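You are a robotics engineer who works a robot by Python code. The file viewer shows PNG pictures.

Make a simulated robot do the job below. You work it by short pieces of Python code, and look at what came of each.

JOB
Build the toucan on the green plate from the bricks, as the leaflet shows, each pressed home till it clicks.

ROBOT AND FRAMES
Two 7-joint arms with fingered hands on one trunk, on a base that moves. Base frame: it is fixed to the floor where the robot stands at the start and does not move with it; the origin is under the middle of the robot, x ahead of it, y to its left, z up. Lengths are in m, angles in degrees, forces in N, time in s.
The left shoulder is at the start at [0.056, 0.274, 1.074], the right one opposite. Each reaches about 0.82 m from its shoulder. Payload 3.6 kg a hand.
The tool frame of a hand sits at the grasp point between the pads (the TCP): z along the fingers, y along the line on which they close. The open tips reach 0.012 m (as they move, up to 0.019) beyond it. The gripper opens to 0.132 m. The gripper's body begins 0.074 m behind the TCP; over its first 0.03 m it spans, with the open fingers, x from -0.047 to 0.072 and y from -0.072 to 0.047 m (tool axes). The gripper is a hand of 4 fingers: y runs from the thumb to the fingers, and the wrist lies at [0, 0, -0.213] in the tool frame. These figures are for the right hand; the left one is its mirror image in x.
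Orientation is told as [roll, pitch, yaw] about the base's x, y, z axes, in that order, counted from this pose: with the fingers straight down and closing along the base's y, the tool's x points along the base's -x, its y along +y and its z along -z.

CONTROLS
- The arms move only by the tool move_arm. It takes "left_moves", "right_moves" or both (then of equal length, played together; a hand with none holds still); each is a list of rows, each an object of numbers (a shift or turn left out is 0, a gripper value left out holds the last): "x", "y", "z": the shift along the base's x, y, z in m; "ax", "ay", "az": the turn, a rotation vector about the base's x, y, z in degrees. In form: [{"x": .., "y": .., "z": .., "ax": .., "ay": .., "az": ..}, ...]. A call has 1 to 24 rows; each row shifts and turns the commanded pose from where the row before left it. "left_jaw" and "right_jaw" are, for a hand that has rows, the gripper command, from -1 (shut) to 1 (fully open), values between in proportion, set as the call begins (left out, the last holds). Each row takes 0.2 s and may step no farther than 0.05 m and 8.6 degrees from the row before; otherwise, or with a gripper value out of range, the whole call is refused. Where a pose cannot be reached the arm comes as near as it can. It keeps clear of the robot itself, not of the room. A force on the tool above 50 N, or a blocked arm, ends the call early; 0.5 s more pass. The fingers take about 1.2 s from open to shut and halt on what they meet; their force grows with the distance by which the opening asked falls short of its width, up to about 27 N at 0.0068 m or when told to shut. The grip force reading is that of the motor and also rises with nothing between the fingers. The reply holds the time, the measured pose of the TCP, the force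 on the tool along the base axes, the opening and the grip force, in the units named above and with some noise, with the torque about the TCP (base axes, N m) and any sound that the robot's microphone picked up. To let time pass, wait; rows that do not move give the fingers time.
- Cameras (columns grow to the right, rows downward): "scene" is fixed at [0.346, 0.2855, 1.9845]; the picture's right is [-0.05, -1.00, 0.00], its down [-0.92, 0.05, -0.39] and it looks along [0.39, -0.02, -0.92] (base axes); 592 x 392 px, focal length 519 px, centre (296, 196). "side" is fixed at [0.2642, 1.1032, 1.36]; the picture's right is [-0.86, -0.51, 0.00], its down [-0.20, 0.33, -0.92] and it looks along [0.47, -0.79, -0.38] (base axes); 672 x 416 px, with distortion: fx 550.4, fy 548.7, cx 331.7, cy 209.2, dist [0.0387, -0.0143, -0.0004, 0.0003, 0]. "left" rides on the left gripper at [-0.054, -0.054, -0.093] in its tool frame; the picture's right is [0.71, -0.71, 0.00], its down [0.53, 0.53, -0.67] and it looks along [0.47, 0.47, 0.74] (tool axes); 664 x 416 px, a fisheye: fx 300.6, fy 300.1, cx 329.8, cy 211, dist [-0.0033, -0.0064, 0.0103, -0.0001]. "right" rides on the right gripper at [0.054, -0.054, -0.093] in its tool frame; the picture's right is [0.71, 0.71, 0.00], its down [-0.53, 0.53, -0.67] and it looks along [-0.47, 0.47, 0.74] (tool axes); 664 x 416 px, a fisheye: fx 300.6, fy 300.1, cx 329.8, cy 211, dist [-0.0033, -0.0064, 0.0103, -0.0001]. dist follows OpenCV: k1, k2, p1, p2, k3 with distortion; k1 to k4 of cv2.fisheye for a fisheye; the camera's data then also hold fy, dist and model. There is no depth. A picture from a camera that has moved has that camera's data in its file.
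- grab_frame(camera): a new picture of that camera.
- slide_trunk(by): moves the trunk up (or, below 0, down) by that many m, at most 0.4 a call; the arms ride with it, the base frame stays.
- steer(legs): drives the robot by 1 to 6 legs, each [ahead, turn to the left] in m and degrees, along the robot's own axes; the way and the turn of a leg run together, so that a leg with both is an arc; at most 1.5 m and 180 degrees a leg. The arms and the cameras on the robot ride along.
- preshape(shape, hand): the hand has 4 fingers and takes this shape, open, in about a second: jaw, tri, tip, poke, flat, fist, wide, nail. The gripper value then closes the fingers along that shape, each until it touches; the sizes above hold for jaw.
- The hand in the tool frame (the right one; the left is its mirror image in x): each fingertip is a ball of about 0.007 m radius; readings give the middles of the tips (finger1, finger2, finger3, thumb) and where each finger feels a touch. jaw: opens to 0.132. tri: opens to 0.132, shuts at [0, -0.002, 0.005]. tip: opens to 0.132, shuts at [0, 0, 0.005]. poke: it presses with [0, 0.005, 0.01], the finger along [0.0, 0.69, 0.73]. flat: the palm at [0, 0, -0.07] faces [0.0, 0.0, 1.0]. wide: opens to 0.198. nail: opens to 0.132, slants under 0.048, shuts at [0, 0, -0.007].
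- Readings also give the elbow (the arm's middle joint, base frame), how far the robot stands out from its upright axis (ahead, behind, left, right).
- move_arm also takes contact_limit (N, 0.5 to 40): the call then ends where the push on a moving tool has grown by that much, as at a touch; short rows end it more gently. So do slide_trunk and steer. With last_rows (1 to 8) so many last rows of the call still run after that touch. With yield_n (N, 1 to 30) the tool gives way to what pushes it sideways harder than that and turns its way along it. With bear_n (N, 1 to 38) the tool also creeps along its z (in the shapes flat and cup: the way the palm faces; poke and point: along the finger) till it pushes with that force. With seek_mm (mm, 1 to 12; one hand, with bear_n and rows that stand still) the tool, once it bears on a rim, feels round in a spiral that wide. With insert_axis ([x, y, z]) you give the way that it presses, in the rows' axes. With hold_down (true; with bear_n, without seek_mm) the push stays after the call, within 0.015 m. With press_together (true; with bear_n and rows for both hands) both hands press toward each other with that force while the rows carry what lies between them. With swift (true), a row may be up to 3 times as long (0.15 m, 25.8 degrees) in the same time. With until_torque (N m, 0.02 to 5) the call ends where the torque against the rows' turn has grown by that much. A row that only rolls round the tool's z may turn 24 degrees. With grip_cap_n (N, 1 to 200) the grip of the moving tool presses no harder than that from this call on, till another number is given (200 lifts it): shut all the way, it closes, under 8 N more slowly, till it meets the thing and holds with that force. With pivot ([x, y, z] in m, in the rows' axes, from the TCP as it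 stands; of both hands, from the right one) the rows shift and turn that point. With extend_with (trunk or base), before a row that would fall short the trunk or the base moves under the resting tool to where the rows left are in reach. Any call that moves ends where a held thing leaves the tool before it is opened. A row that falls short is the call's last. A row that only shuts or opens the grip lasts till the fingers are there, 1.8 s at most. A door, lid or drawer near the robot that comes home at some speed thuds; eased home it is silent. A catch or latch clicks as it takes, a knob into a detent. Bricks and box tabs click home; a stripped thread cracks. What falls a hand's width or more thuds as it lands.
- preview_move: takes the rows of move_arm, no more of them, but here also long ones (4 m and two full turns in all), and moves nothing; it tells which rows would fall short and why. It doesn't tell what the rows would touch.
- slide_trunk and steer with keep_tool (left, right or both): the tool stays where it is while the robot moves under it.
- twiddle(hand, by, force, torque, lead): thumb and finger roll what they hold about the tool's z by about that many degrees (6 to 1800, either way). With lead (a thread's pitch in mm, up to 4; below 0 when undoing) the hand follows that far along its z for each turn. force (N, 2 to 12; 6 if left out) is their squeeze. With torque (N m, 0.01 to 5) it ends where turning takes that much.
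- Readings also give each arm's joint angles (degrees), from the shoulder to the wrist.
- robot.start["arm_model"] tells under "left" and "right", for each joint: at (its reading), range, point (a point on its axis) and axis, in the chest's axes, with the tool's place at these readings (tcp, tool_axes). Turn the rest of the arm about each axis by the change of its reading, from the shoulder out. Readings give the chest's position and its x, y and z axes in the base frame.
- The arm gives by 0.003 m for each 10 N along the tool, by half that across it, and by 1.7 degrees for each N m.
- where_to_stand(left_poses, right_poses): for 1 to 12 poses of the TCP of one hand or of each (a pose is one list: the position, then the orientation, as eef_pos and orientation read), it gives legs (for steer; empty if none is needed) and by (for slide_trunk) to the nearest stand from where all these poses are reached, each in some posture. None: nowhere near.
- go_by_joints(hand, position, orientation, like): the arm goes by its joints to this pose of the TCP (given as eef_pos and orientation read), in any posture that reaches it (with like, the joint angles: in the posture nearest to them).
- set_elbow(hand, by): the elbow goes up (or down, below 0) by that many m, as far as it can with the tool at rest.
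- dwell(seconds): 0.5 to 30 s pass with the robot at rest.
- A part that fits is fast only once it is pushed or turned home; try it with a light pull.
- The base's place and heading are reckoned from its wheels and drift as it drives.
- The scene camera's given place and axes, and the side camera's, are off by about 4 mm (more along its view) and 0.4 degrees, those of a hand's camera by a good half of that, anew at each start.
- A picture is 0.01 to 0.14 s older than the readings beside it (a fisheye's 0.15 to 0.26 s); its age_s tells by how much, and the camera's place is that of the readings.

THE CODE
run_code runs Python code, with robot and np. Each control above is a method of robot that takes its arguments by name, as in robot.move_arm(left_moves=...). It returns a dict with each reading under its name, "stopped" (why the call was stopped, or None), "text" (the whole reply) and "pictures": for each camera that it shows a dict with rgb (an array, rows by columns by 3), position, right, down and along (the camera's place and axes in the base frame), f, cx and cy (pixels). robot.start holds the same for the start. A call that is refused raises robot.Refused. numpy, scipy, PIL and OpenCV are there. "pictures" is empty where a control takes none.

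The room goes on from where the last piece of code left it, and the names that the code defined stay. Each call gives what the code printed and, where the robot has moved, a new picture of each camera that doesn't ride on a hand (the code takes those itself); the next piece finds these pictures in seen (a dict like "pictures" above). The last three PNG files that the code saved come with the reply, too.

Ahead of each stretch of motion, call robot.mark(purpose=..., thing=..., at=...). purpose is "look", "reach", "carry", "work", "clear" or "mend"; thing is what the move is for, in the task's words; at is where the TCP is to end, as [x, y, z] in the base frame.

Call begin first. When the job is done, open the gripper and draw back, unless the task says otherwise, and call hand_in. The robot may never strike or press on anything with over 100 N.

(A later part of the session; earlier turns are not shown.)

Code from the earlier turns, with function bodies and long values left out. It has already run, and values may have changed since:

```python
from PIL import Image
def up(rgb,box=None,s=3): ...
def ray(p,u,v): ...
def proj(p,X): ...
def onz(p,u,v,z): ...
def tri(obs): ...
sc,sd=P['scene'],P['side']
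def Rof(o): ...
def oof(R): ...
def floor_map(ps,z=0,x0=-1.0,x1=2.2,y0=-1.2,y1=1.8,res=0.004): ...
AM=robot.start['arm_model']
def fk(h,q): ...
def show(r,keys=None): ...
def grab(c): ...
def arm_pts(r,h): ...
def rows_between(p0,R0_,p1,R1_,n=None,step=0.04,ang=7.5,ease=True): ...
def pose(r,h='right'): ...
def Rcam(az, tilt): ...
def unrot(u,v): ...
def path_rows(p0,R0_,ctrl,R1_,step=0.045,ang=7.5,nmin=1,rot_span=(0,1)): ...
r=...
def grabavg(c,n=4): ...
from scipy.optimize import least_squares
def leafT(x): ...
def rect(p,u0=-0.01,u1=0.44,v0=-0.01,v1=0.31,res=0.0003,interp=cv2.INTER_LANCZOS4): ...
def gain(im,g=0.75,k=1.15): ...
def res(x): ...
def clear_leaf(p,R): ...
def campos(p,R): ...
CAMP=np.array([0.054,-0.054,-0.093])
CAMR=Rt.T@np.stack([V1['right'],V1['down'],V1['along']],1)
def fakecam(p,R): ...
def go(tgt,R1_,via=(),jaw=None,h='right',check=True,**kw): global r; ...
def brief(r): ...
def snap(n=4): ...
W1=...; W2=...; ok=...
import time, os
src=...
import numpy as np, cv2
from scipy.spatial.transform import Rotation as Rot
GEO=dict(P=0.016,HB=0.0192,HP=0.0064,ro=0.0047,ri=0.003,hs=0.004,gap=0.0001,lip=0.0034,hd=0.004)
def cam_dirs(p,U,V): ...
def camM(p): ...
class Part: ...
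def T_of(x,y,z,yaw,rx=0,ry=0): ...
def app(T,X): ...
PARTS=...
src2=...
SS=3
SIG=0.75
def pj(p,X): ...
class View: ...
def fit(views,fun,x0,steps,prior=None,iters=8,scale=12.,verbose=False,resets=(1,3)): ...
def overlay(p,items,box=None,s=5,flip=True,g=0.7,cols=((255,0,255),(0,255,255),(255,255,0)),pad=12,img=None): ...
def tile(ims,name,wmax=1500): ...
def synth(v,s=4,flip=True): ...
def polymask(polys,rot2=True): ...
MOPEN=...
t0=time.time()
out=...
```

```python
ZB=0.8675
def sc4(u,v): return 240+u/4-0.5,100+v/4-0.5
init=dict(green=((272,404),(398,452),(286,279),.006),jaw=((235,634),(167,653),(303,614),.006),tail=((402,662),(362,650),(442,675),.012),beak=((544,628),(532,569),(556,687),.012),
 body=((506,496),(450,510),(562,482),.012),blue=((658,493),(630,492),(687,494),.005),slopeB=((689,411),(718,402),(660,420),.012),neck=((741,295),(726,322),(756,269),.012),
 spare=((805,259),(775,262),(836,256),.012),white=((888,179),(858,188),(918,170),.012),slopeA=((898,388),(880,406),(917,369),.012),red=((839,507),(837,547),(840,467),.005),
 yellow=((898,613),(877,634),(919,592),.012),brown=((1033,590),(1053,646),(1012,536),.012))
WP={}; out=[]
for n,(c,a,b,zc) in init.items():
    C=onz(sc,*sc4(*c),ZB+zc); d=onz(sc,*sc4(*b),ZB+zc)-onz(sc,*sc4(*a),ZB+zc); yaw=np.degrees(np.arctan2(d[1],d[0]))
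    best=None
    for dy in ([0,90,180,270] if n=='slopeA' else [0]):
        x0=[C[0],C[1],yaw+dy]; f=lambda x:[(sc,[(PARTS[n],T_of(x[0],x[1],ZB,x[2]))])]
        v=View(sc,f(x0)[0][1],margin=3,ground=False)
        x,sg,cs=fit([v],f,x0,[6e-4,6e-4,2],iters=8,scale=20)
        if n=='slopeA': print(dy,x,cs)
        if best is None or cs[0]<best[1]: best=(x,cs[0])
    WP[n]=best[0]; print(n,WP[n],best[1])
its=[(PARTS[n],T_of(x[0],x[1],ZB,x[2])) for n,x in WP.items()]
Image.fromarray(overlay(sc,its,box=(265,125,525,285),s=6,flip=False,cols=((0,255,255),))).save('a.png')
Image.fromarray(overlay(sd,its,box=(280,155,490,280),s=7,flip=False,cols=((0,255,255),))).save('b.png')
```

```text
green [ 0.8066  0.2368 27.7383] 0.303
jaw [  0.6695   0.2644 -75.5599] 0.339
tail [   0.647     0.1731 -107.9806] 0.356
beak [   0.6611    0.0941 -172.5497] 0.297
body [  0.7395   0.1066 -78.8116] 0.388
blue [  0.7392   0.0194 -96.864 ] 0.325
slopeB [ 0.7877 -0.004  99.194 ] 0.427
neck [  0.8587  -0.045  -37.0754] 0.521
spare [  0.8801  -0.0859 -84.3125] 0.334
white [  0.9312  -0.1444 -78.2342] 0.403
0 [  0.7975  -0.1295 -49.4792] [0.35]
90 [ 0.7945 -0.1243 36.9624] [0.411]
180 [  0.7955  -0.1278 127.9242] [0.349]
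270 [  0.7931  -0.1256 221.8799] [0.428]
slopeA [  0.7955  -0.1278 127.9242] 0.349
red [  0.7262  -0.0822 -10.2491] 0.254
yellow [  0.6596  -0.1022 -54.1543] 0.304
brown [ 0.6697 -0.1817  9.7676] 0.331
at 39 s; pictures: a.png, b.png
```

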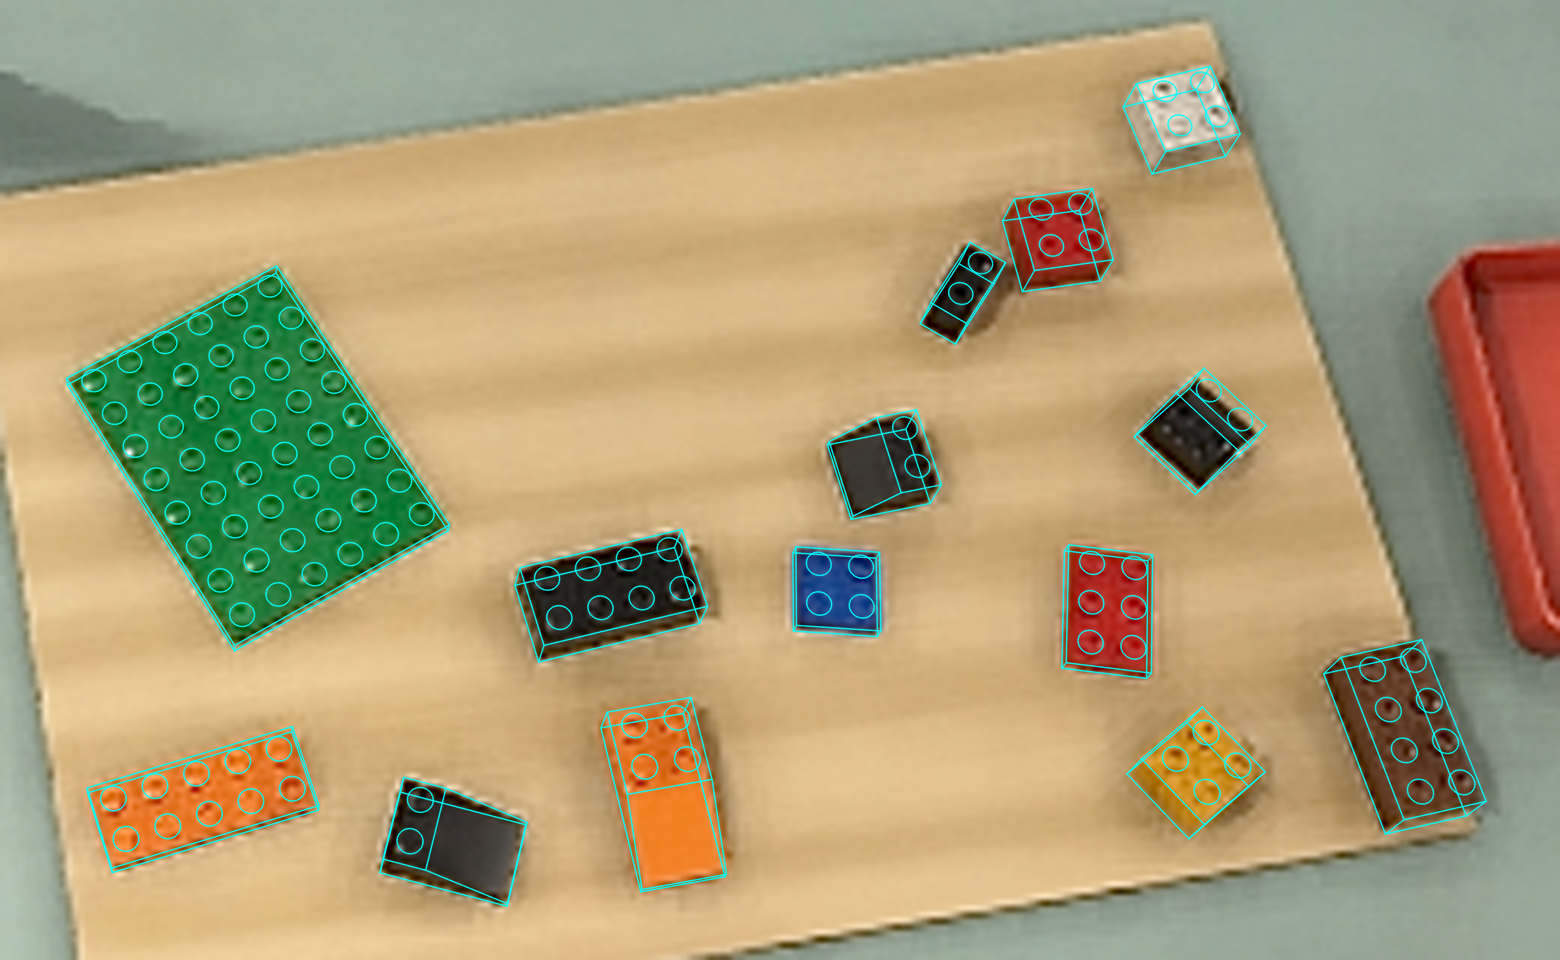

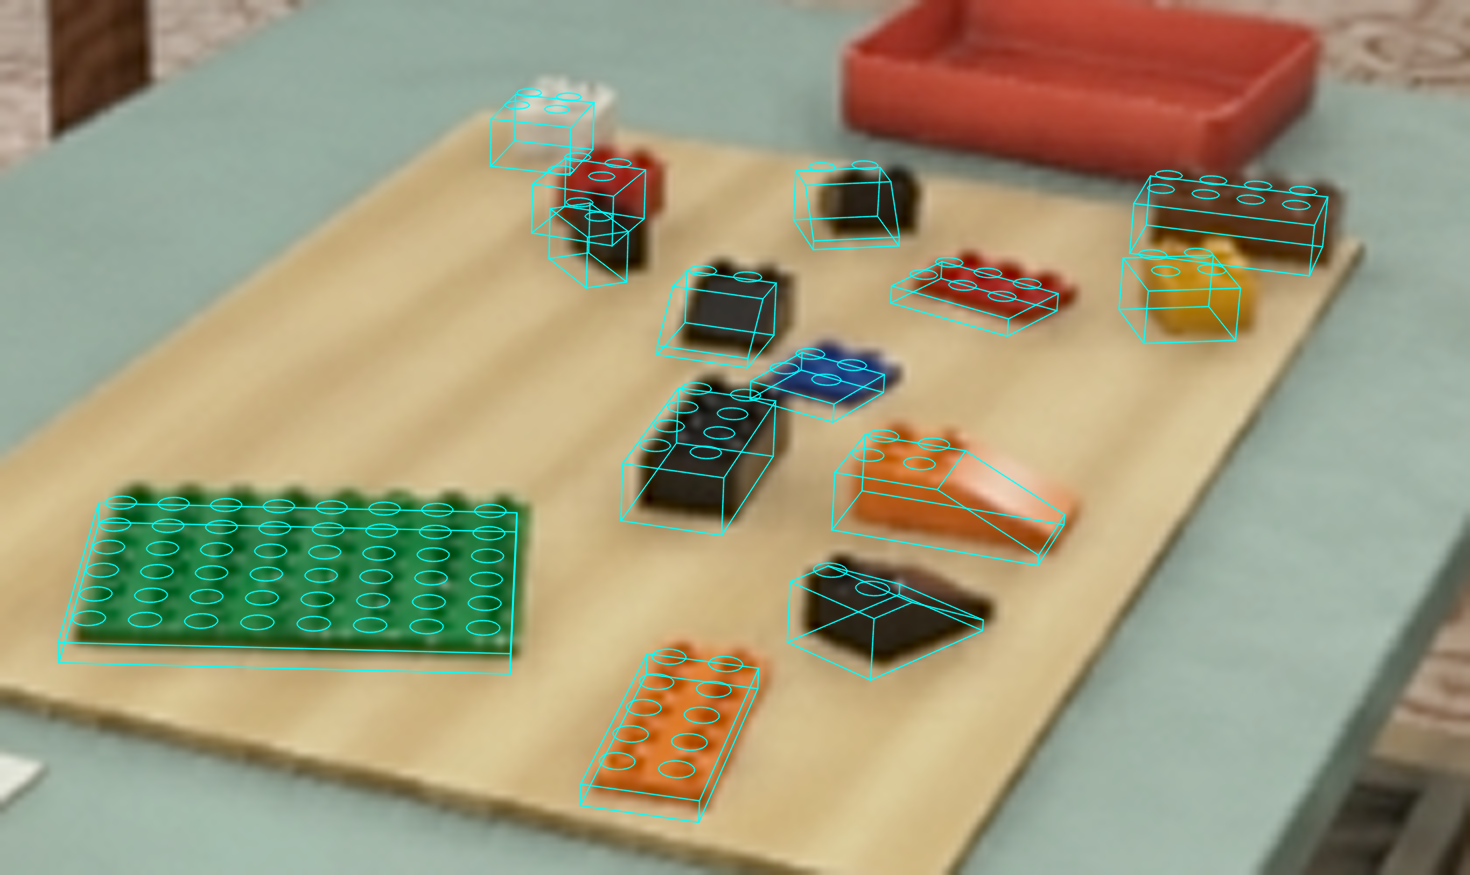

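```python
RNG=np.array(AM['right']['range'],float)
def ik(p,R,base,zc=1.299,q0=None,pref=None):
    Rc=Rot.from_euler('z',base[2],degrees=True).as_matrix(); pc=np.array([base[0],base[1],zc])
    pl=Rc.T@(np.array(p)-pc); Rl=Rc.T@R
    mid=RNG.mean(1); hw=(RNG[:,1]-RNG[:,0])/2
    def res(q):
        t,Rq,_=fk('right',q)
        return np.r_[(t-pl)*1000,Rot.from_matrix(Rq@Rl.T).as_rotvec()*300,((q-mid)/hw)**3*1.0]
    q0=np.array([20,45,0,100,100,-85,-40.]) if q0 is None else q0
    s=least_squares(res,q0,bounds=(RNG[:,0],RNG[:,1]),max_nfev=60)
    _,_,pts=fk('right',s.x)
    return s.x,np.linalg.norm(s.fun[:6]),pc+Rc@pts[3]
for base in [(0.175,0.04,65),(0.165,-0.02,62),(0.17,-0.06,65)]:
    print(base)
    for n,z,yaw in [('brown',0.885,10),('brown',0.96,10),('yellow',0.885,36),('yellow',0.98,36),('white',0.885,12),('jaw',0.88,-76),('beak',0.885,7),('green',0.89,28),('green',1.01,28)]:
        q,e,el=ik([WP[n][0],WP[n][1],z],Rof([0,0,yaw]),base)
        print('  ',n,z,np.round(q),round(e,2),np.round(el,2))
```

```text
(0.175, 0.04, 65)
   brown 0.885 [-11. 111. -81. 125.  -8. -14.  63.] 0.0 [ 0.71 -0.19  1.38]
   brown 0.96 [ -5. 126. -88. 134. -24.  -8.  78.] 0.01 [ 0.68 -0.17  1.46]
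   yellow 0.885 [ -8. 108. -69. 131.  29. -26.   6.] 0.0 [ 0.72 -0.19  1.37]
   yellow 0.98 [-56.  42.  37. 141.  61. -94. -61.] 0.01 [ 0.51 -0.35  1.19]
   white 0.885 [-25.  71.   8.  63.  83. -68. -75.] 0.01 [ 0.68 -0.24  1.21]
   jaw 0.88 [ 41.  61. -64.  97.  68. -71.  95.] 0.02 [0.73 0.   1.2 ]
   beak 0.885 [ -1.  75. -33. 123.  57. -72.  10.] 0.01 [ 0.72 -0.17  1.2 ]
   green 0.89 [ 30.  61. -41.  77.  69. -77. -38.] 0.01 [ 0.73 -0.03  1.18]
   green 1.01 [ 43.  76. -49.  89.  84. -82. -33.] 0.03 [ 0.75 -0.04  1.27]
(0.165, -0.02, 62)
   brown 0.885 [ -6. 108. -68. 127.  42. -23.  18.] 0.0 [ 0.7  -0.27  1.37]
   brown 0.96 [-52.  46.  34. 134.  60. -91. -39.] 0.01 [ 0.51 -0.42  1.18]
   yellow 0.885 [-10.  99. -48. 128.  54. -42. -15.] 0.01 [ 0.7  -0.28  1.32]
   yellow 0.98 [-47.  69.  22. 137.  66. -83. -40.] 0.01 [ 0.61 -0.38  1.24]
   white 0.885 [ -6.  71.  -4.  61.  78. -72. -69.] 0.02 [ 0.69 -0.27  1.19]
   jaw 0.88 [ 52.  49. -69.  78.  73. -71.  88.] 0.01 [ 0.7  -0.01  1.19]
   beak 0.885 [ 19.  68. -45. 112.  61. -76.   9.] 0.03 [ 0.71 -0.18  1.18]
   green 0.89 [ 48.  49. -53.  55.  73. -75. -45.] 0.01 [ 0.7  -0.02  1.19]
   green 1.01 [ 58.  62. -58.  69.  83. -84. -38.] 0.03 [ 0.73 -0.04  1.26]
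(0.17, -0.06, 65)
   brown 0.885 [ -7. 107. -65. 129.  41. -27.  23.] 0.0 [ 0.71 -0.29  1.36]
   brown 0.96 [-52.  48.  31. 136.  60. -90. -31.] 0.01 [ 0.54 -0.44  1.19]
   yellow 0.885 [ -7.  96. -48. 129.  53. -46. -11.] 0.01 [ 0.72 -0.29  1.31]
   yellow 0.98 [-45.  74.  18. 138.  67. -80. -32.] 0.01 [ 0.65 -0.38  1.26]
   white 0.885 [ -9.  73.  -6.  65.  80. -70. -63.] 0.02 [ 0.7  -0.29  1.2 ]
   jaw 0.88 [ 55.  47. -73.  73.  76. -69.  88.] 0.0 [ 0.7 -0.   1.2]
   beak 0.885 [ 22.  66. -47. 110.  61. -76.  12.] 0.03 [ 0.72 -0.18  1.18]
   green 0.89 [ 51.  48. -56.  49.  75. -74. -45.] 0.02 [ 0.7  -0.02  1.19]
   green 1.01 [ 59.  60. -58.  65.  82. -84. -38.] 0.03 [ 0.73 -0.04  1.26]
at 39 s; pictures: none, as the robot has not moved
```

```python
robot.mark(purpose='reach',thing='brown brick',at=[0.67,-0.18,0.885])
r=robot.steer(legs=[[-0.08,0],[-0.19,-37]],keep_tool='right')
print(r['text'])
if not r['stopped']:
    W3=snap()
    r=robot.preshape(shape='tip',hand='right'); brief(r); print(r['right_fingertips'])
    W4=snap()
    up(W4['rgb'][::-1,::-1].copy(),None,2).save('a.png')
```

```text
time: 47.0
left_eef_pos: [0.2213, 0.4815, 0.9809]
left_orientation: [0.1, 0.6, 55.5]
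left_ft_force: [0.4, -0.2, -1.1]
left_moment: [0.02, 0.05, 0.07]
left_width: 0.132
left_grasp_force: 0.1
left_shape: jaw
left_fingertips: [[-0.0729, -0.0002, 0.0046], [-0.0007, 0.0727, 0.0052], [0.0736, 0.0, 0.0049], [0.0002, -0.0735, 0.0048]]
left_joint angles: [51.3, 44.1, -56.7, 108.3, -112.7, 95.4, -23.0]
left_elbow: [-0.0656, 0.5134, 1.1845]
right_eef_pos: [0.7569, 0.2027, 1.0088]
right_orientation: [0.0, 0.2, 37.5]
right_ft_force: [-0.1, -0.5, 0.3]
right_moment: [0.01, 0.01, -0.02]
right_width: 0.1321
right_grasp_force: 0.0
right_shape: jaw
right_fingertips: [[0.0723, 0.0001, 0.0046], [-0.0009, 0.0722, 0.0052], [-0.0714, -0.0002, 0.0042], [0.0002, -0.073, 0.0045]]
right_joint angles: [34.1, 44.6, -12.9, 87.7, 51.5, -111.0, -53.0]
right_elbow: [0.663, -0.0579, 1.1385]
trunk travel left (down, up): [-0.577, 0.099]
robot x, y, heading: [0.1466, 0.0386, 55.6]
stands out: [0.558, 0.261, 0.513, 0.552]
chest position: [0.1486, 0.0383, 1.3007]
chest axes: [[0.5645, 0.8254, -0.003], [-0.8255, 0.5645, 0.0], [0.0017, 0.0025, 1.0]]
stops so far: 2
time 47.9 | eef_pos [0.7565, 0.2006, 1.0082] | orientation [-0.1, 0.1, 37.3] | ft_force [-0.9, -0.1, -0.3] | moment [0.01, 0.02, -0.01] | width 0.1321 | grasp_force 0.0 | joint angles [34.0, 44.6, -12.9, 87.7, 51.5, -111.0, -53.0] | elbow [0.663, -0.0579, 1.1385]
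[[0.0952, -0.0002, -0.0084], [-0.0009, 0.0722, 0.0052], [-0.0955, -0.0003, -0.0078], [0.0002, -0.073, 0.0045]]
at 48 s; pictures: scene, side, a.png
```

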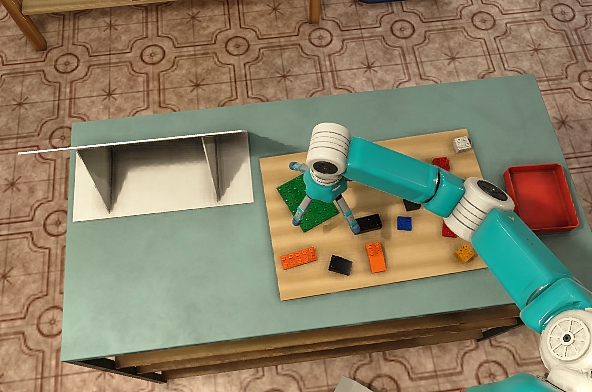

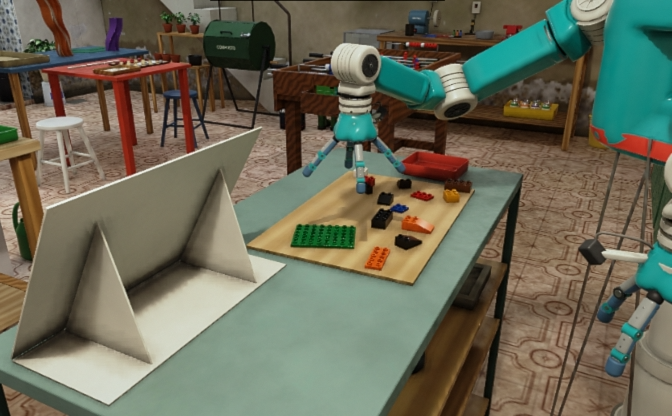

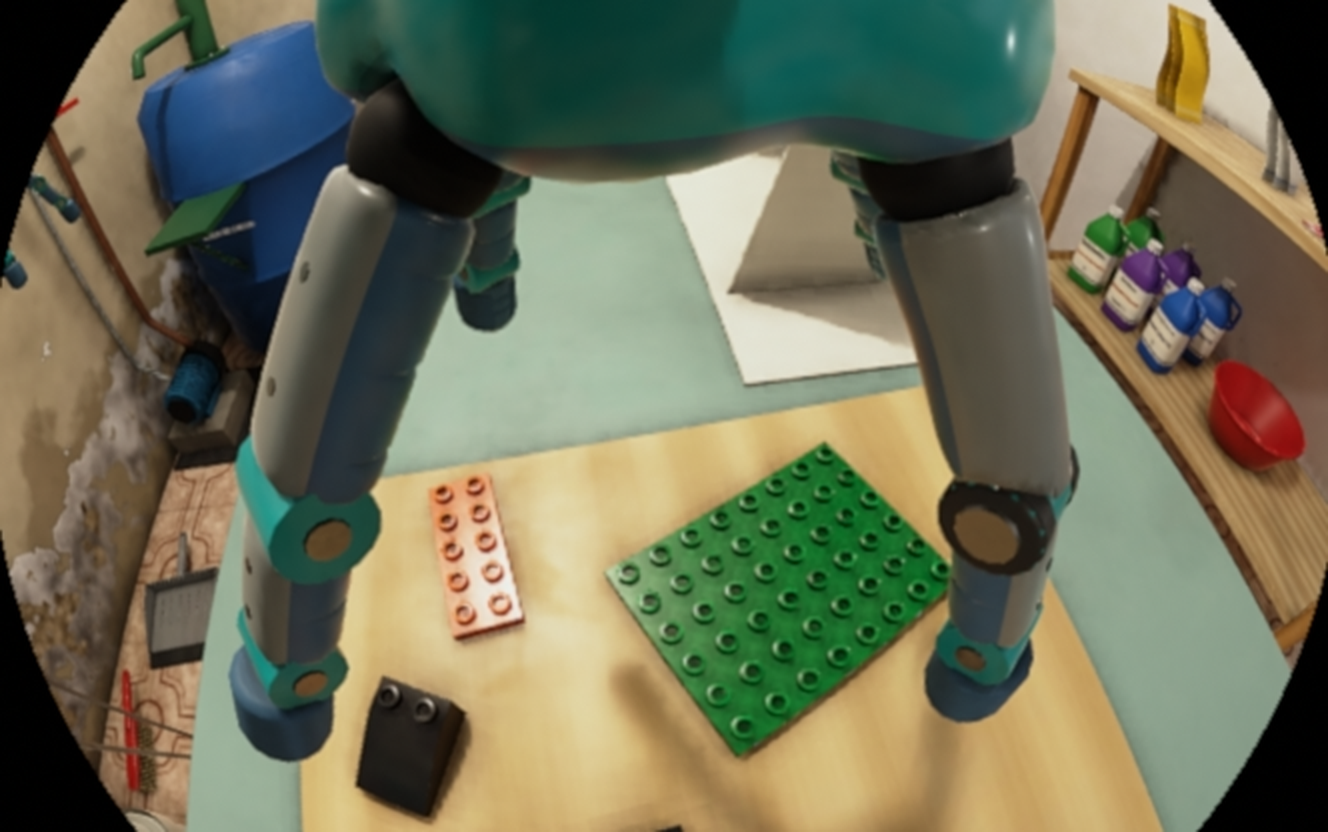

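```python
ps=[grab('right') for i in range(8)]
print(np.array([p['position'] for p in ps])); print(np.array([p['along'] for p in ps]))
print(robot.grab_frame(camera='right')['text'])
print(W3['position'],W4['position'],np.abs(W3['rgb'].astype(float)-W4['rgb'])[40:180,200:340].mean())
MTIP=polymask([[(310,0),(1062,0),(1050,120),(1040,190),(1085,480),(1060,580),(1036,690),(970,728),(916,690),(935,520),(880,290),(810,160),(640,190),(535,185),(522,330),(455,335),(390,500),(340,750),(290,768),(225,700),(232,460),(320,170),(345,110)]])
W4=snap(6)
def yawT(T): return np.degrees(np.arctan2(T[1,0],T[0,0]))
x0=[0.8148,0.217,0.865,24.7,0,0]
uvp=proj(W4,app(T_of(*x0),PARTS['green'].corners(False))); 
print(onz(W4,*unrot(606,571),0.8714),onz(W4,*unrot(825,443),0.8714),onz(W4,*unrot(740,755),0.8714))
```

```text
[[0.7477 0.1276 1.1014]
 [0.7477 0.1276 1.1014]
 [0.7477 0.1276 1.1014]
 [0.7477 0.1276 1.1014]
 [0.7477 0.1276 1.1014]
 [0.7477 0.1276 1.1014]
 [0.7477 0.1276 1.1014]
 [0.7477 0.1276 1.1014]]
[[ 0.0887  0.66   -0.746 ]
 [ 0.0887  0.66   -0.746 ]
 [ 0.0887  0.66   -0.746 ]
 [ 0.0887  0.66   -0.746 ]
 [ 0.0887  0.66   -0.746 ]
 [ 0.0887  0.66   -0.746 ]
 [ 0.0887  0.66   -0.746 ]
 [ 0.0887  0.66   -0.746 ]]
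taken
[0.7473 0.1282 1.1022] [0.7477 0.1276 1.1014] 12.171972789115646
[0.737  0.2434 0.8714] [0.85   0.2979 0.8714] [0.7786 0.1582 0.8714]
at 48 s; pictures: none, as the robot has not moved
```

```python
res_={}
for nm,W,M in(('W3',W3,MOPEN),('W4',W4,MTIP)):
    x0=[0.8143,0.228,0.865,25.8,0,0]
    f=lambda x:[(W,[(PARTS['green'],T_of(*x))])]
    v=View(W,f(x0)[0][1],M)
    x,sg,c=fit([v],f,x0,[3e-4,3e-4,3e-4,.3,.4,.4],iters=10); res_[nm]=x
    print(nm,x,c)
def fg(x):
    GEO['hs'],GEO['ro'],GEO['ri'],GEO['HP']=x[6:10]; GEO['hd']=x[6]
    T=T_of(*x[:6]); T[2,3]+=0.0064-x[9]
    return [(W1,[(PARTS['green'],T)])]
x0=[0.8179,0.2202,0.8651,24.947,-1.04,-0.82,0.004,0.0047,0.003,0.0064]
v=View(W1,fg(x0)[0][1],MOPEN)
x,sg,c=fit([v],fg,x0,[3e-4,3e-4,3e-4,.3,.4,.4,3e-4,2e-4,2e-4,4e-4],iters=14)
print(np.round(x,5),c)
tile([synth(v,4)],'a.png')
```

```text
W3 [ 0.8129  0.2282  0.8648 26.0563 -0.6961  0.6539] [0.341]
W4 [ 0.8143  0.2286  0.8646 26.0039 -0.6097  0.5509] [0.335]
[ 0.8173  0.2206  0.864  24.9918 -0.7864 -0.5302  0.0039  0.0044  0.003   0.0092] [0.355]
at 48 s; pictures: a.png
```

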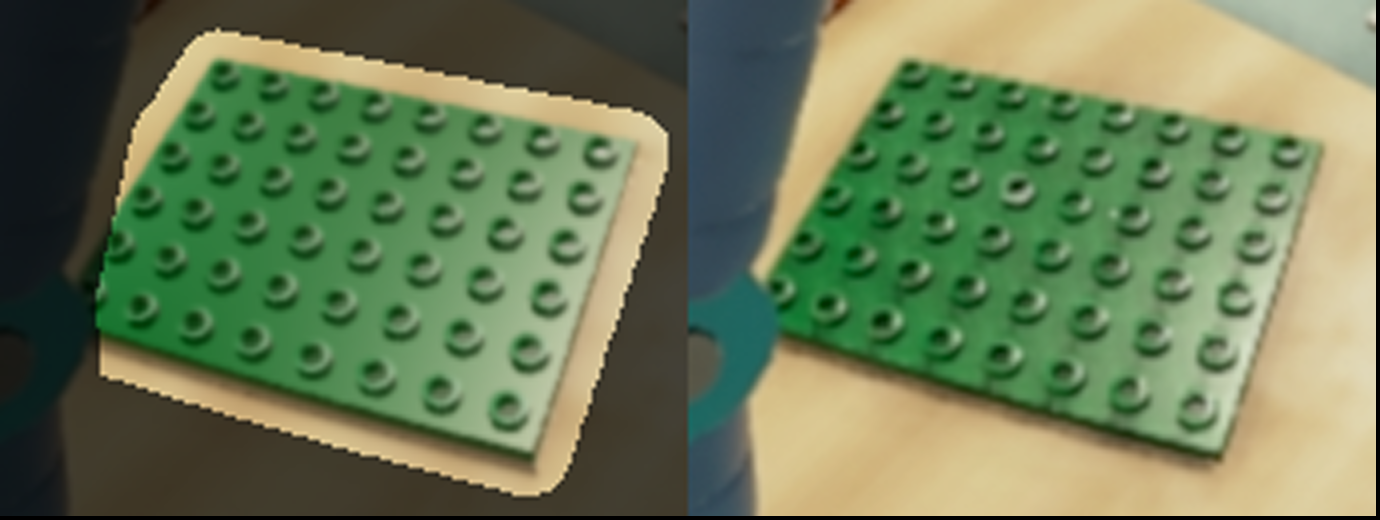

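```python
GEO.update(hs=0.004,ro=0.0046,ri=0.003,HP=0.0064,hd=0.004)
def w2o(w):
    a=np.radians(DYAW); d=np.array(w[:2])-WP['green'][:2]
    return np.r_[G0[:2]+[np.cos(a)*d[0]-np.sin(a)*d[1],np.sin(a)*d[0]+np.cos(a)*d[1]],w[2]+DYAW]
G0=res_['W4']; DYAW=G0[3]-WP['green'][2]
def jawv(w): return float(np.clip(2*w/0.132-1,-1,1))
STILL=dict(x=0.,y=0.,z=0.)
def go(tgt,R1_,via=(),jaw=None,check=True,still=2,start=None,**kw):
    global r
    p0,R_0=pose(r) if start is None else start
    pk={k:kw.pop(k) for k in list(kw) if k in('step','ang','nmin','rot_span')}
    rows=path_rows(p0,R_0,list(via)+[tgt],R1_,**pk)
    if check:
        pv=robot.preview_move(right_moves=rows)['text']
        if not pv.startswith('every'):
            print('NOT MOVED',pv); return False
    a={'right_moves':rows+[STILL]*min(still,24-len(rows))}
    if jaw is not None: a['right_jaw']=jaw
    r=robot.move_arm(**a,**kw)
    brief(r); return r['stopped'] is None
b=w2o(WP['brown']); print(b)
robot.mark(purpose='reach',thing='brown brick',at=[b[0],b[1],0.883])
ok=go([b[0],b[1],0.925],Rof([0,0,b[2]]),via=[[0.72,-0.02,1.0],[b[0],b[1],0.98]],jaw=jawv(0.052))
H1=snap(6); print(H1['position'],r['right_fingertips'])
up(H1['rgb'][::-1,::-1].copy(),None,2).save('a.png')
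```

```text
[ 0.6648 -0.1856  8.0332]
time 50.7 | eef_pos [0.667, -0.1847, 0.9238] | orientation [0.3, 0.1, 8.0] | ft_force [0.0, -1.5, 0.2] | moment [-0.01, 0.01, -0.01] | width 0.0515 | grasp_force 0.1 | joint angles [-50.8, 51.6, 27.6, 122.9, 60.7, -81.6, -45.9] | elbow [0.4705, -0.3939, 1.1951]
   >> right_mean force: [-0.37, -0.65, -0.4]
   >> right joints allow a turn about the tool's z of: [240.0, -140.0]
[ 0.6209 -0.2456  1.0163] [[0.0952, -0.0002, -0.0084], [-0.0002, 0.0323, 0.0052], [-0.0955, -0.0003, -0.0078], [0.0, -0.0323, 0.0051]]
at 51 s; pictures: scene, side, a.png
```

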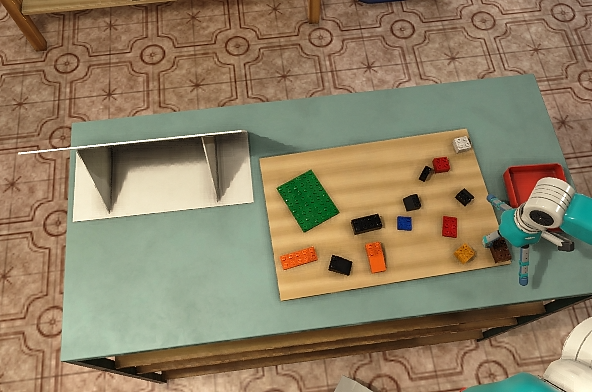

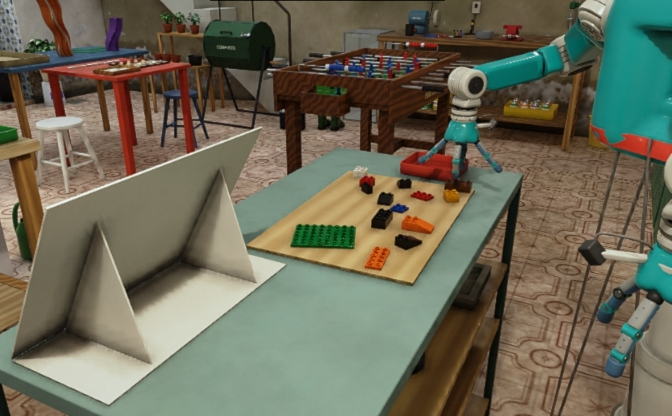

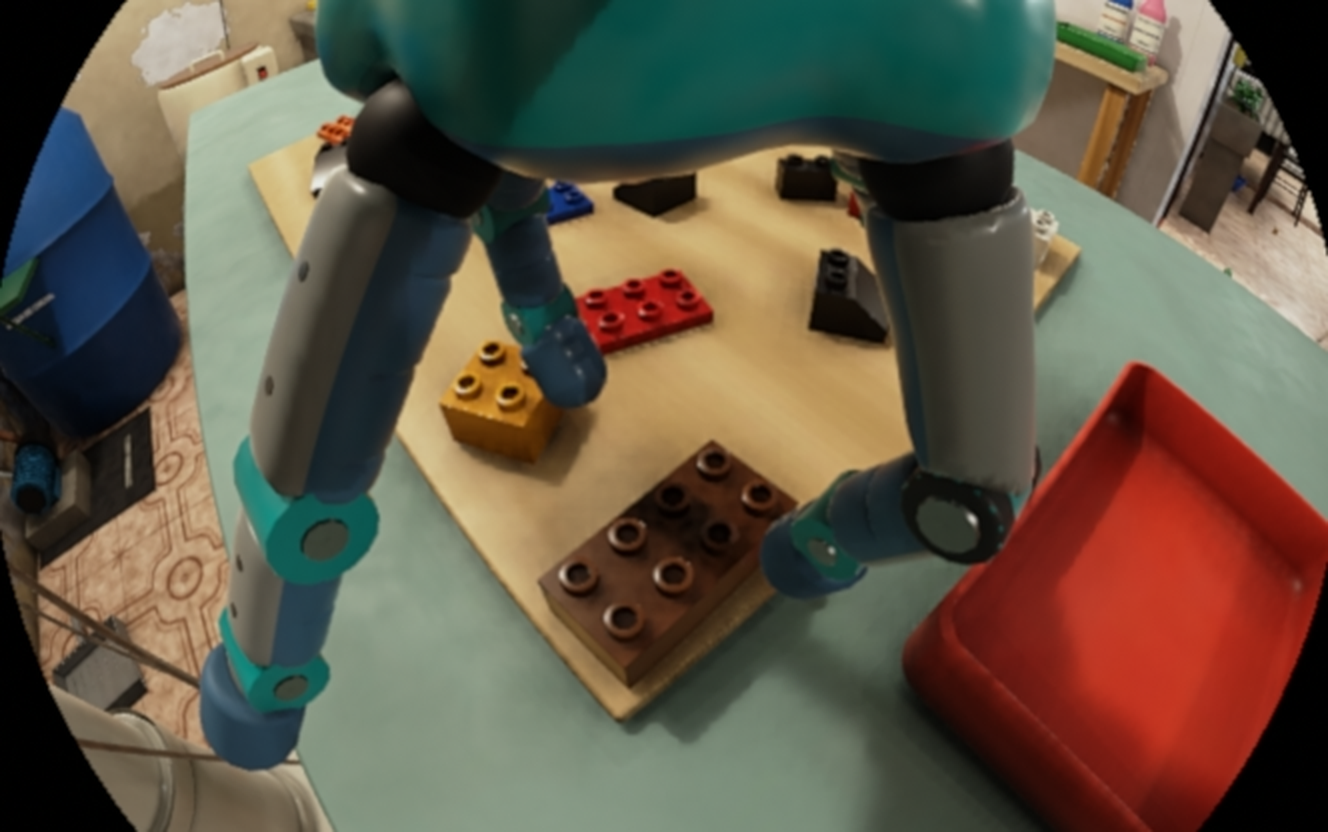

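```python
def fingermask(p,extra=0):
    hsv=cv2.cvtColor(cv2.GaussianBlur(p['rgb'],(0,0),1.0),cv2.COLOR_RGB2HSV).astype(int)
    m=(hsv[...,0]>=84)&(hsv[...,0]<=120)&(hsv[...,1]>55)&(hsv[...,2]>25)
    m=cv2.morphologyEx(m.astype(np.uint8),cv2.MORPH_OPEN,np.ones((3,3),np.uint8))
    m=cv2.morphologyEx(m,cv2.MORPH_CLOSE,cv2.getStructuringElement(cv2.MORPH_ELLIPSE,(15,15)))
    return cv2.dilate(m,cv2.getStructuringElement(cv2.MORPH_ELLIPSE,(5+2*extra,5+2*extra)))>0
MBODY=polymask([[(310,0),(1062,0),(1050,120),(1040,190),(1045,480),(1000,570),(905,540),(895,400),(865,230),(810,160),(640,190),(535,185),(470,250),(390,500),(310,760),(240,775),(195,700),(228,460),(320,170),(345,110)]])
def coarse(p,part,fT,x0,grid,mask,ground=True,others=(),margin=8):
    """grid search over the first parameters, by the same picture cost"""
    import itertools
    v=View(p,[(part,fT(x0))],mask,margin=margin,ground=ground,others=others); best=[]
    for d in itertools.product(*grid):
        x=np.array(x0,float); x[:len(d)]+=d; v.keys=None
        A,B=v.feats(p,[(part,fT(x))]); best.append((v.solve(A,B,scale=20)[3],x))
    return min(best,key=lambda a:a[0])[1]
ZB=0.8648
M=MBODY|fingermask(H1)
print([onz(H1,*unrot(*uv),ZB+0.0232) for uv in [(577,575),(623,620),(714,459),(759,496)]])
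c=np.mean([onz(H1,*unrot(*uv),ZB+0.0232) for uv in [(577,575),(623,620),(714,459),(759,496)]],0)
def fg(x):
    GEO['hs'],GEO['ro'],GEO['ri'],GEO['HB']=x[6:10]; GEO['hd']=x[6]
    T=T_of(*x[:6]); T[2,3]+=0.0192-x[9]
    return [(H1,[(PARTS['brown'],T)])]
x0=[c[0],c[1],ZB,7,0,0,0.004,0.0046,0.003,0.0192]
v=View(H1,fg(x0)[0][1],M)
x,sg,cs=fit([v],fg,x0,[2e-4,2e-4,3e-4,.4,.5,.5,2e-4,1e-4,1e-4,3e-4],iters=14)
print(np.round(x*[1000,1000,1000,1,1,1,1000,1000,1000,1000],2),cs)
tile([synth(v,4),overlay(H1,fg(x)[0][1],s=6)],'a.png')
```

```text
[array([ 0.6412, -0.1825,  0.888 ]), array([ 0.6434, -0.1984,  0.888 ]), array([ 0.6891, -0.1751,  0.888 ]), array([ 0.6906, -0.1915,  0.888 ])]
[ 666.78 -186.55  863.18    8.28   -0.44    0.08    4.67    4.73    2.91   18.31] [0.502]
at 51 s; pictures: a.png
```

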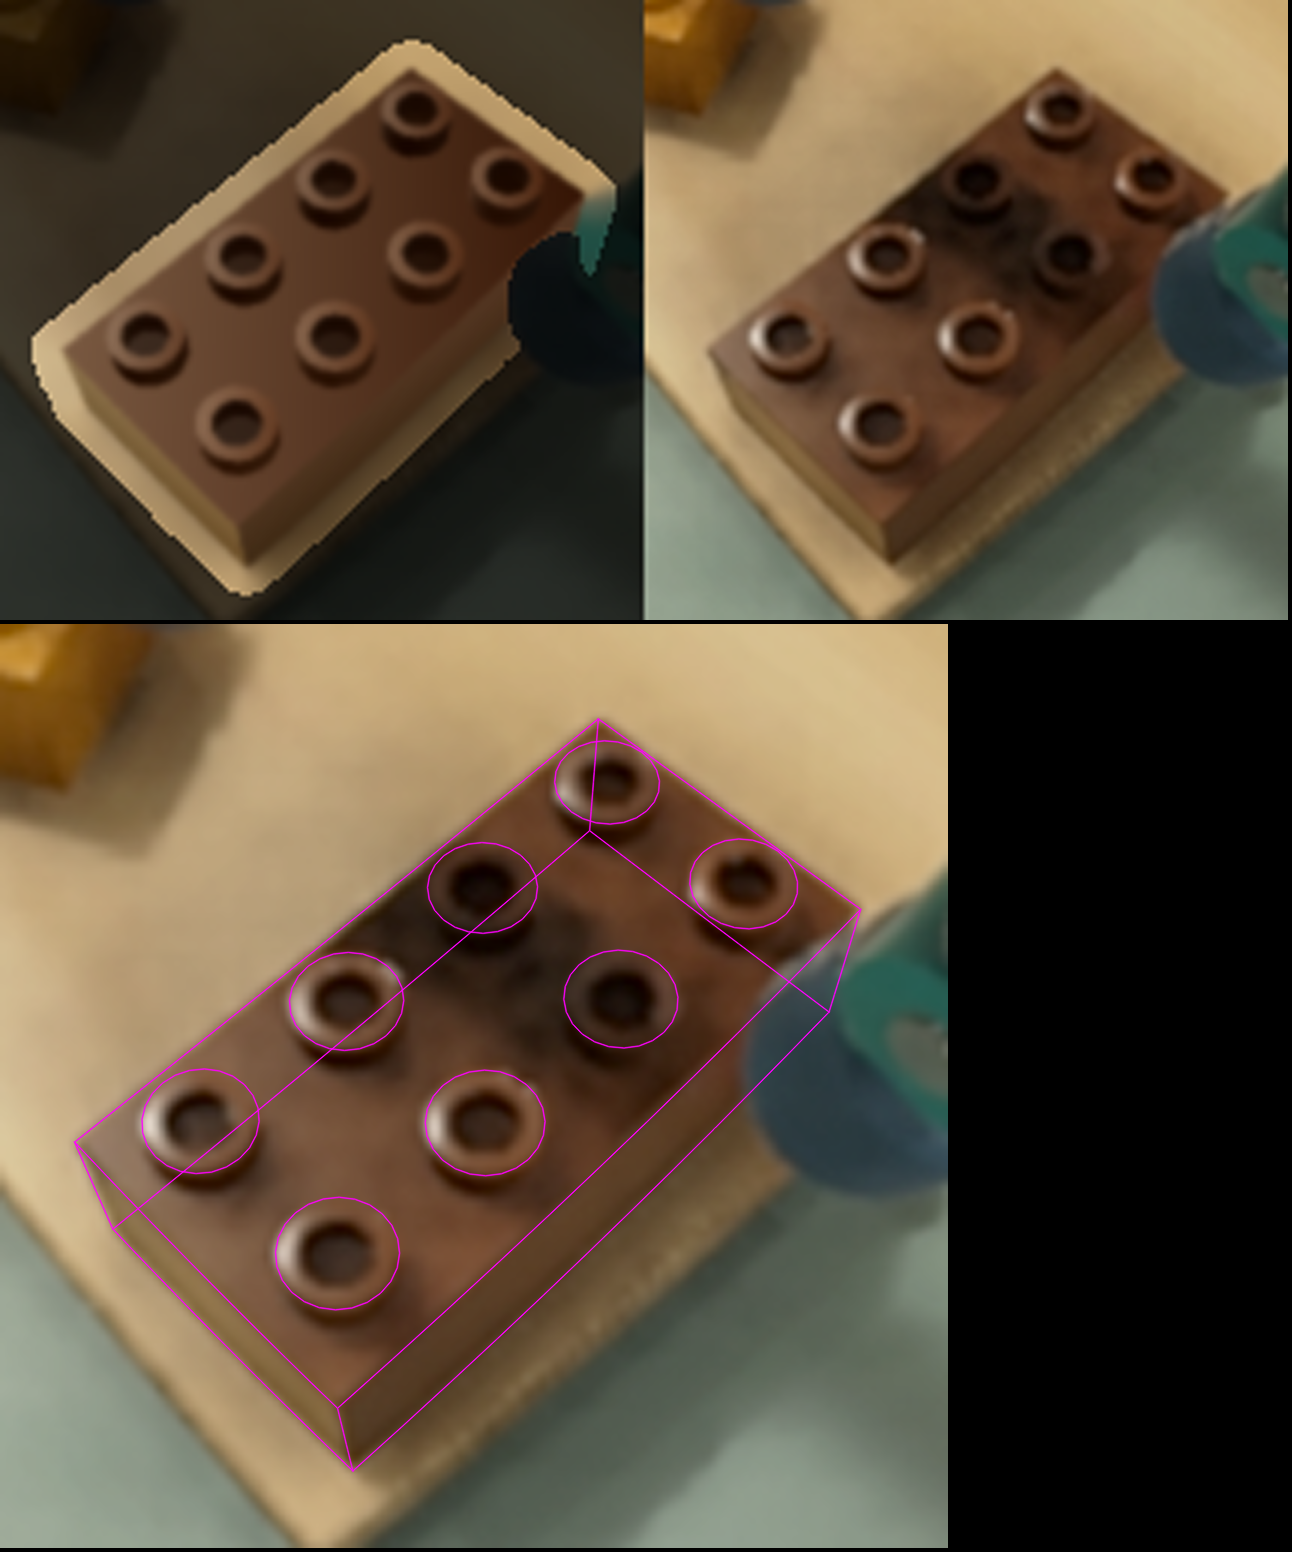

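```python
GEO.update(hs=0.0045,ro=0.0047,ri=0.0029,HB=0.0192,hd=0.0045)
def tool_of(p):
    R=camM(p)@CAMR.T; u,_,vt=np.linalg.svd(R); R=u@vt
    return p['position']-R@CAMP,R
for W in (W1,W2,W3,W4,H1):
    print(W['R'].T@(W['position']-W['tcp']), np.degrees(Rot.from_matrix(W['R'].T@camM(W)@CAMR.T).as_rotvec()))
CAMR=np.array([[0.7071,-0.5255,-0.4731],[0.7071,0.5255,0.4731],[0,-0.6691,0.7431]])
print(tool_of(H1)[0],oof(tool_of(H1)[1]))
def close():
    global r
    r=robot.move_arm(right_moves=[STILL],right_jaw=-1); brief(r); print(r['right_fingertips'])
ok=go([0.6668,-0.1866,0.8822],Rof([0,0,8.3]),start=tool_of(H1),step=0.02,still=1)
if ok:
    close(); r=robot.dwell(seconds=0.5); brief(r)
    H2=snap(6); print(tool_of(H2)[0],oof(tool_of(H2)[1]))
    up(H2['rgb'][::-1,::-1].copy(),None,2).save('a.png')
```

```text
[ 0.0535 -0.0543 -0.0915] [ 0.0847 -0.0108  0.1269]
[ 0.0548 -0.0544 -0.0927] [0.0376 0.1695 0.0476]
[ 0.0533 -0.0533 -0.0932] [0.0117 0.1431 0.1955]
[ 0.0514 -0.0529 -0.093 ] [0.0214 0.1439 0.0945]
[ 0.0543 -0.0534 -0.0927] [0.1813 0.0774 0.0424]
[ 0.6666 -0.1844  0.9233] [0.103  0.137  8.0447]
time 51.7 | eef_pos [0.6652, -0.1857, 0.8832] | orientation [0.2, 0.1, 8.1] | ft_force [0.3, -0.5, -0.1] | moment [0.02, 0.01, -0.02] | width 0.0515 | grasp_force 0.1 | joint angles [-47.8, 49.7, 21.2, 117.9, 56.2, -77.5, -47.4] | elbow [0.4692, -0.3882, 1.1757]
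   >> right joints allow a turn about the tool's z of: [260.0, -160.0]
time 53.4 | eef_pos [0.6652, -0.1857, 0.8835] | orientation [0.2, 0.1, 8.0] | ft_force [-0.7, -0.3, 0.6] | moment [0.01, 0.01, 0.0] | width 0.0278 | grasp_force 27.3 | joint angles [-47.8, 49.8, 21.3, 118.0, 56.2, -77.5, -47.4] | elbow [0.4692, -0.3882, 1.1757]
   >> right_mean force: [-0.14, 0.01, 0.11]
   >> right_touch: [-, [-0.0006, 0.0158, 0.0058], -, [-0.0002, -0.0152, 0.0043]]
   >> right joints allow a turn about the tool's z of: [260.0, -160.0]
[[0.0867, 0.0006, -0.0014], [-0.0006, 0.0199, 0.0051], [-0.087, -0.0002, -0.0018], [0.0004, -0.0183, 0.004]]
time 53.9 | eef_pos [0.6652, -0.1856, 0.8835] | orientation [0.2, 0.1, 8.0] | ft_force [0.0, 0.4, 0.1] | moment [0.02, 0.02, -0.01] | width 0.0278 | grasp_force 26.6 | joint angles [-47.8, 49.8, 21.3, 118.0, 56.2, -77.5, -47.4] | elbow [0.4692, -0.3882, 1.1757]
   >> right_mean force: [-0.06, 0.11, 0.26]
   >> right_touch: [-, [0.0005, 0.0169, 0.0046], -, [0.0003, -0.015, 0.0037]]
[ 0.6669 -0.1857  0.8824] [0.0753 0.0729 7.9511]
at 54 s; pictures: scene, side, a.png
```

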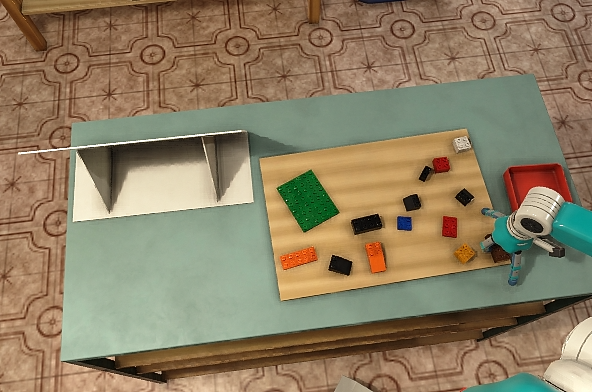

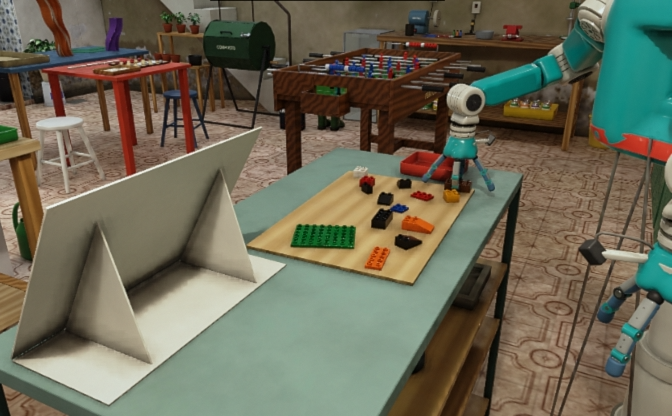

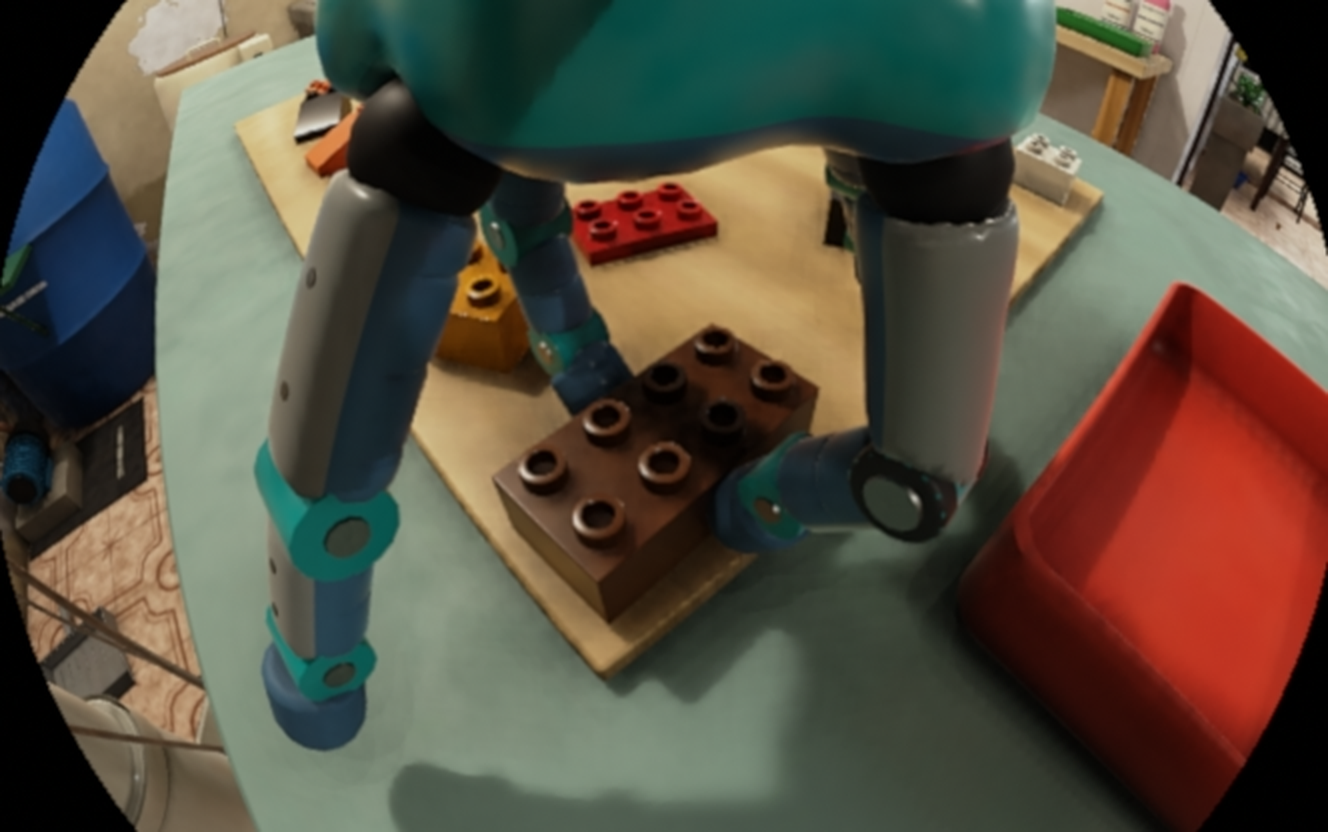

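```python
def Ttool(p):
    t,R=tool_of(p); T=np.eye(4); T[:3,:3]=R; T[:3,3]=t; return T
def parT(T):
    yaw=yawT(T); rv=np.degrees(Rot.from_matrix(Rot.from_euler('z',-yaw,degrees=True).as_matrix()@T[:3,:3]).as_rotvec())
    return np.array([*T[:3,3],yaw+rv[2],rv[0],rv[1]])
def pr(n,x): print(n,np.round(np.array(x[:3])*1000,2),np.round(x[3:],2))
MHOLD=polymask([[(310,0),(1062,0),(1050,120),(1025,190),(1000,480),(950,548),(800,535),(740,560),(708,520),(722,470),(790,428),(858,425),(850,230),(810,160),(640,190),(575,190),(590,280),(640,372),(570,420),(490,260),(470,250),(405,500),(368,740),(320,758),(255,700),(250,460),(320,170),(345,110)]])
def fit6(p,part,T0,mask,ground=False,others=(),iters=10,prior=None,margin=5,extra=()):
    x0=parT(T0); f=lambda x:[(p,[(part,T_of(*x))]+[(q,T_of(*x)@Tq) for q,Tq in extra])]
    v=View(p,f(x0)[0][1],mask,ground=ground,others=others,margin=margin)
    pri=None if prior is None else (x0,prior)
    x,sg,cs=fit([v],f,x0,[2e-4,2e-4,3e-4,.4,.5,.5],iters=iters,prior=pri)
    return T_of(*x),v,cs
Tb,v,cs=fit6(H2,PARTS['brown'],T_of(0.6668,-0.186,0.8635,8.2),MHOLD,ground=True)
pr('brown',parT(Tb)); print(cs)
FLIP=np.diag([-1.,1,-1,1])
def inhand(p,T): return np.linalg.inv(Ttool(p)@FLIP)@T   # hand frame with z up
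Th=inhand(H2,Tb); pr('in hand',parT(Th))
tile([synth(v,4),overlay(H2,[(PARTS['brown'],Tb)],s=5)],'a.png')
# the model: X toward the beak, origin at the middle of the plate's underside
def Tm(X,z,yaw): return T_of(X/1000,0,0.0064+z/1000,yaw)
PLAN=dict(brown=Tm(16,0,90),tail=Tm(-24,0,180),red=Tm(8,19.2,180),body=Tm(0,25.6,180),slopeB=Tm(-16,44.8,180),white=Tm(16,44.8,180),neck=Tm(-8,64,90),yellow=Tm(16,64,180),
 jaw=Tm(24,83.2,180),blue=Tm(0,89.6,180),slopeA=Tm(0,96,180),beak=Tm(48,89.6,0))
TG=T_of(0.8143,0.2286,0.864,206.0)
def hand_for(Tpart,Th):
    H=Tpart@np.linalg.inv(Th); return H[:3,3],(H@FLIP)[:3,:3]
pt,Rt_=hand_for(TG@PLAN['brown'],Th); print(pt,oof(Rt_))
```

```text
brown [ 667.19 -184.77  863.5 ] [ 8.21 -0.98 -0.26]
[0.68]
in hand [  0.47   0.89 -18.9 ] [ 0.26 -1.05 -0.33]
[0.7986 0.2214 0.8893] [  1.051    0.333  -64.2555]
at 54 s; pictures: a.png
```

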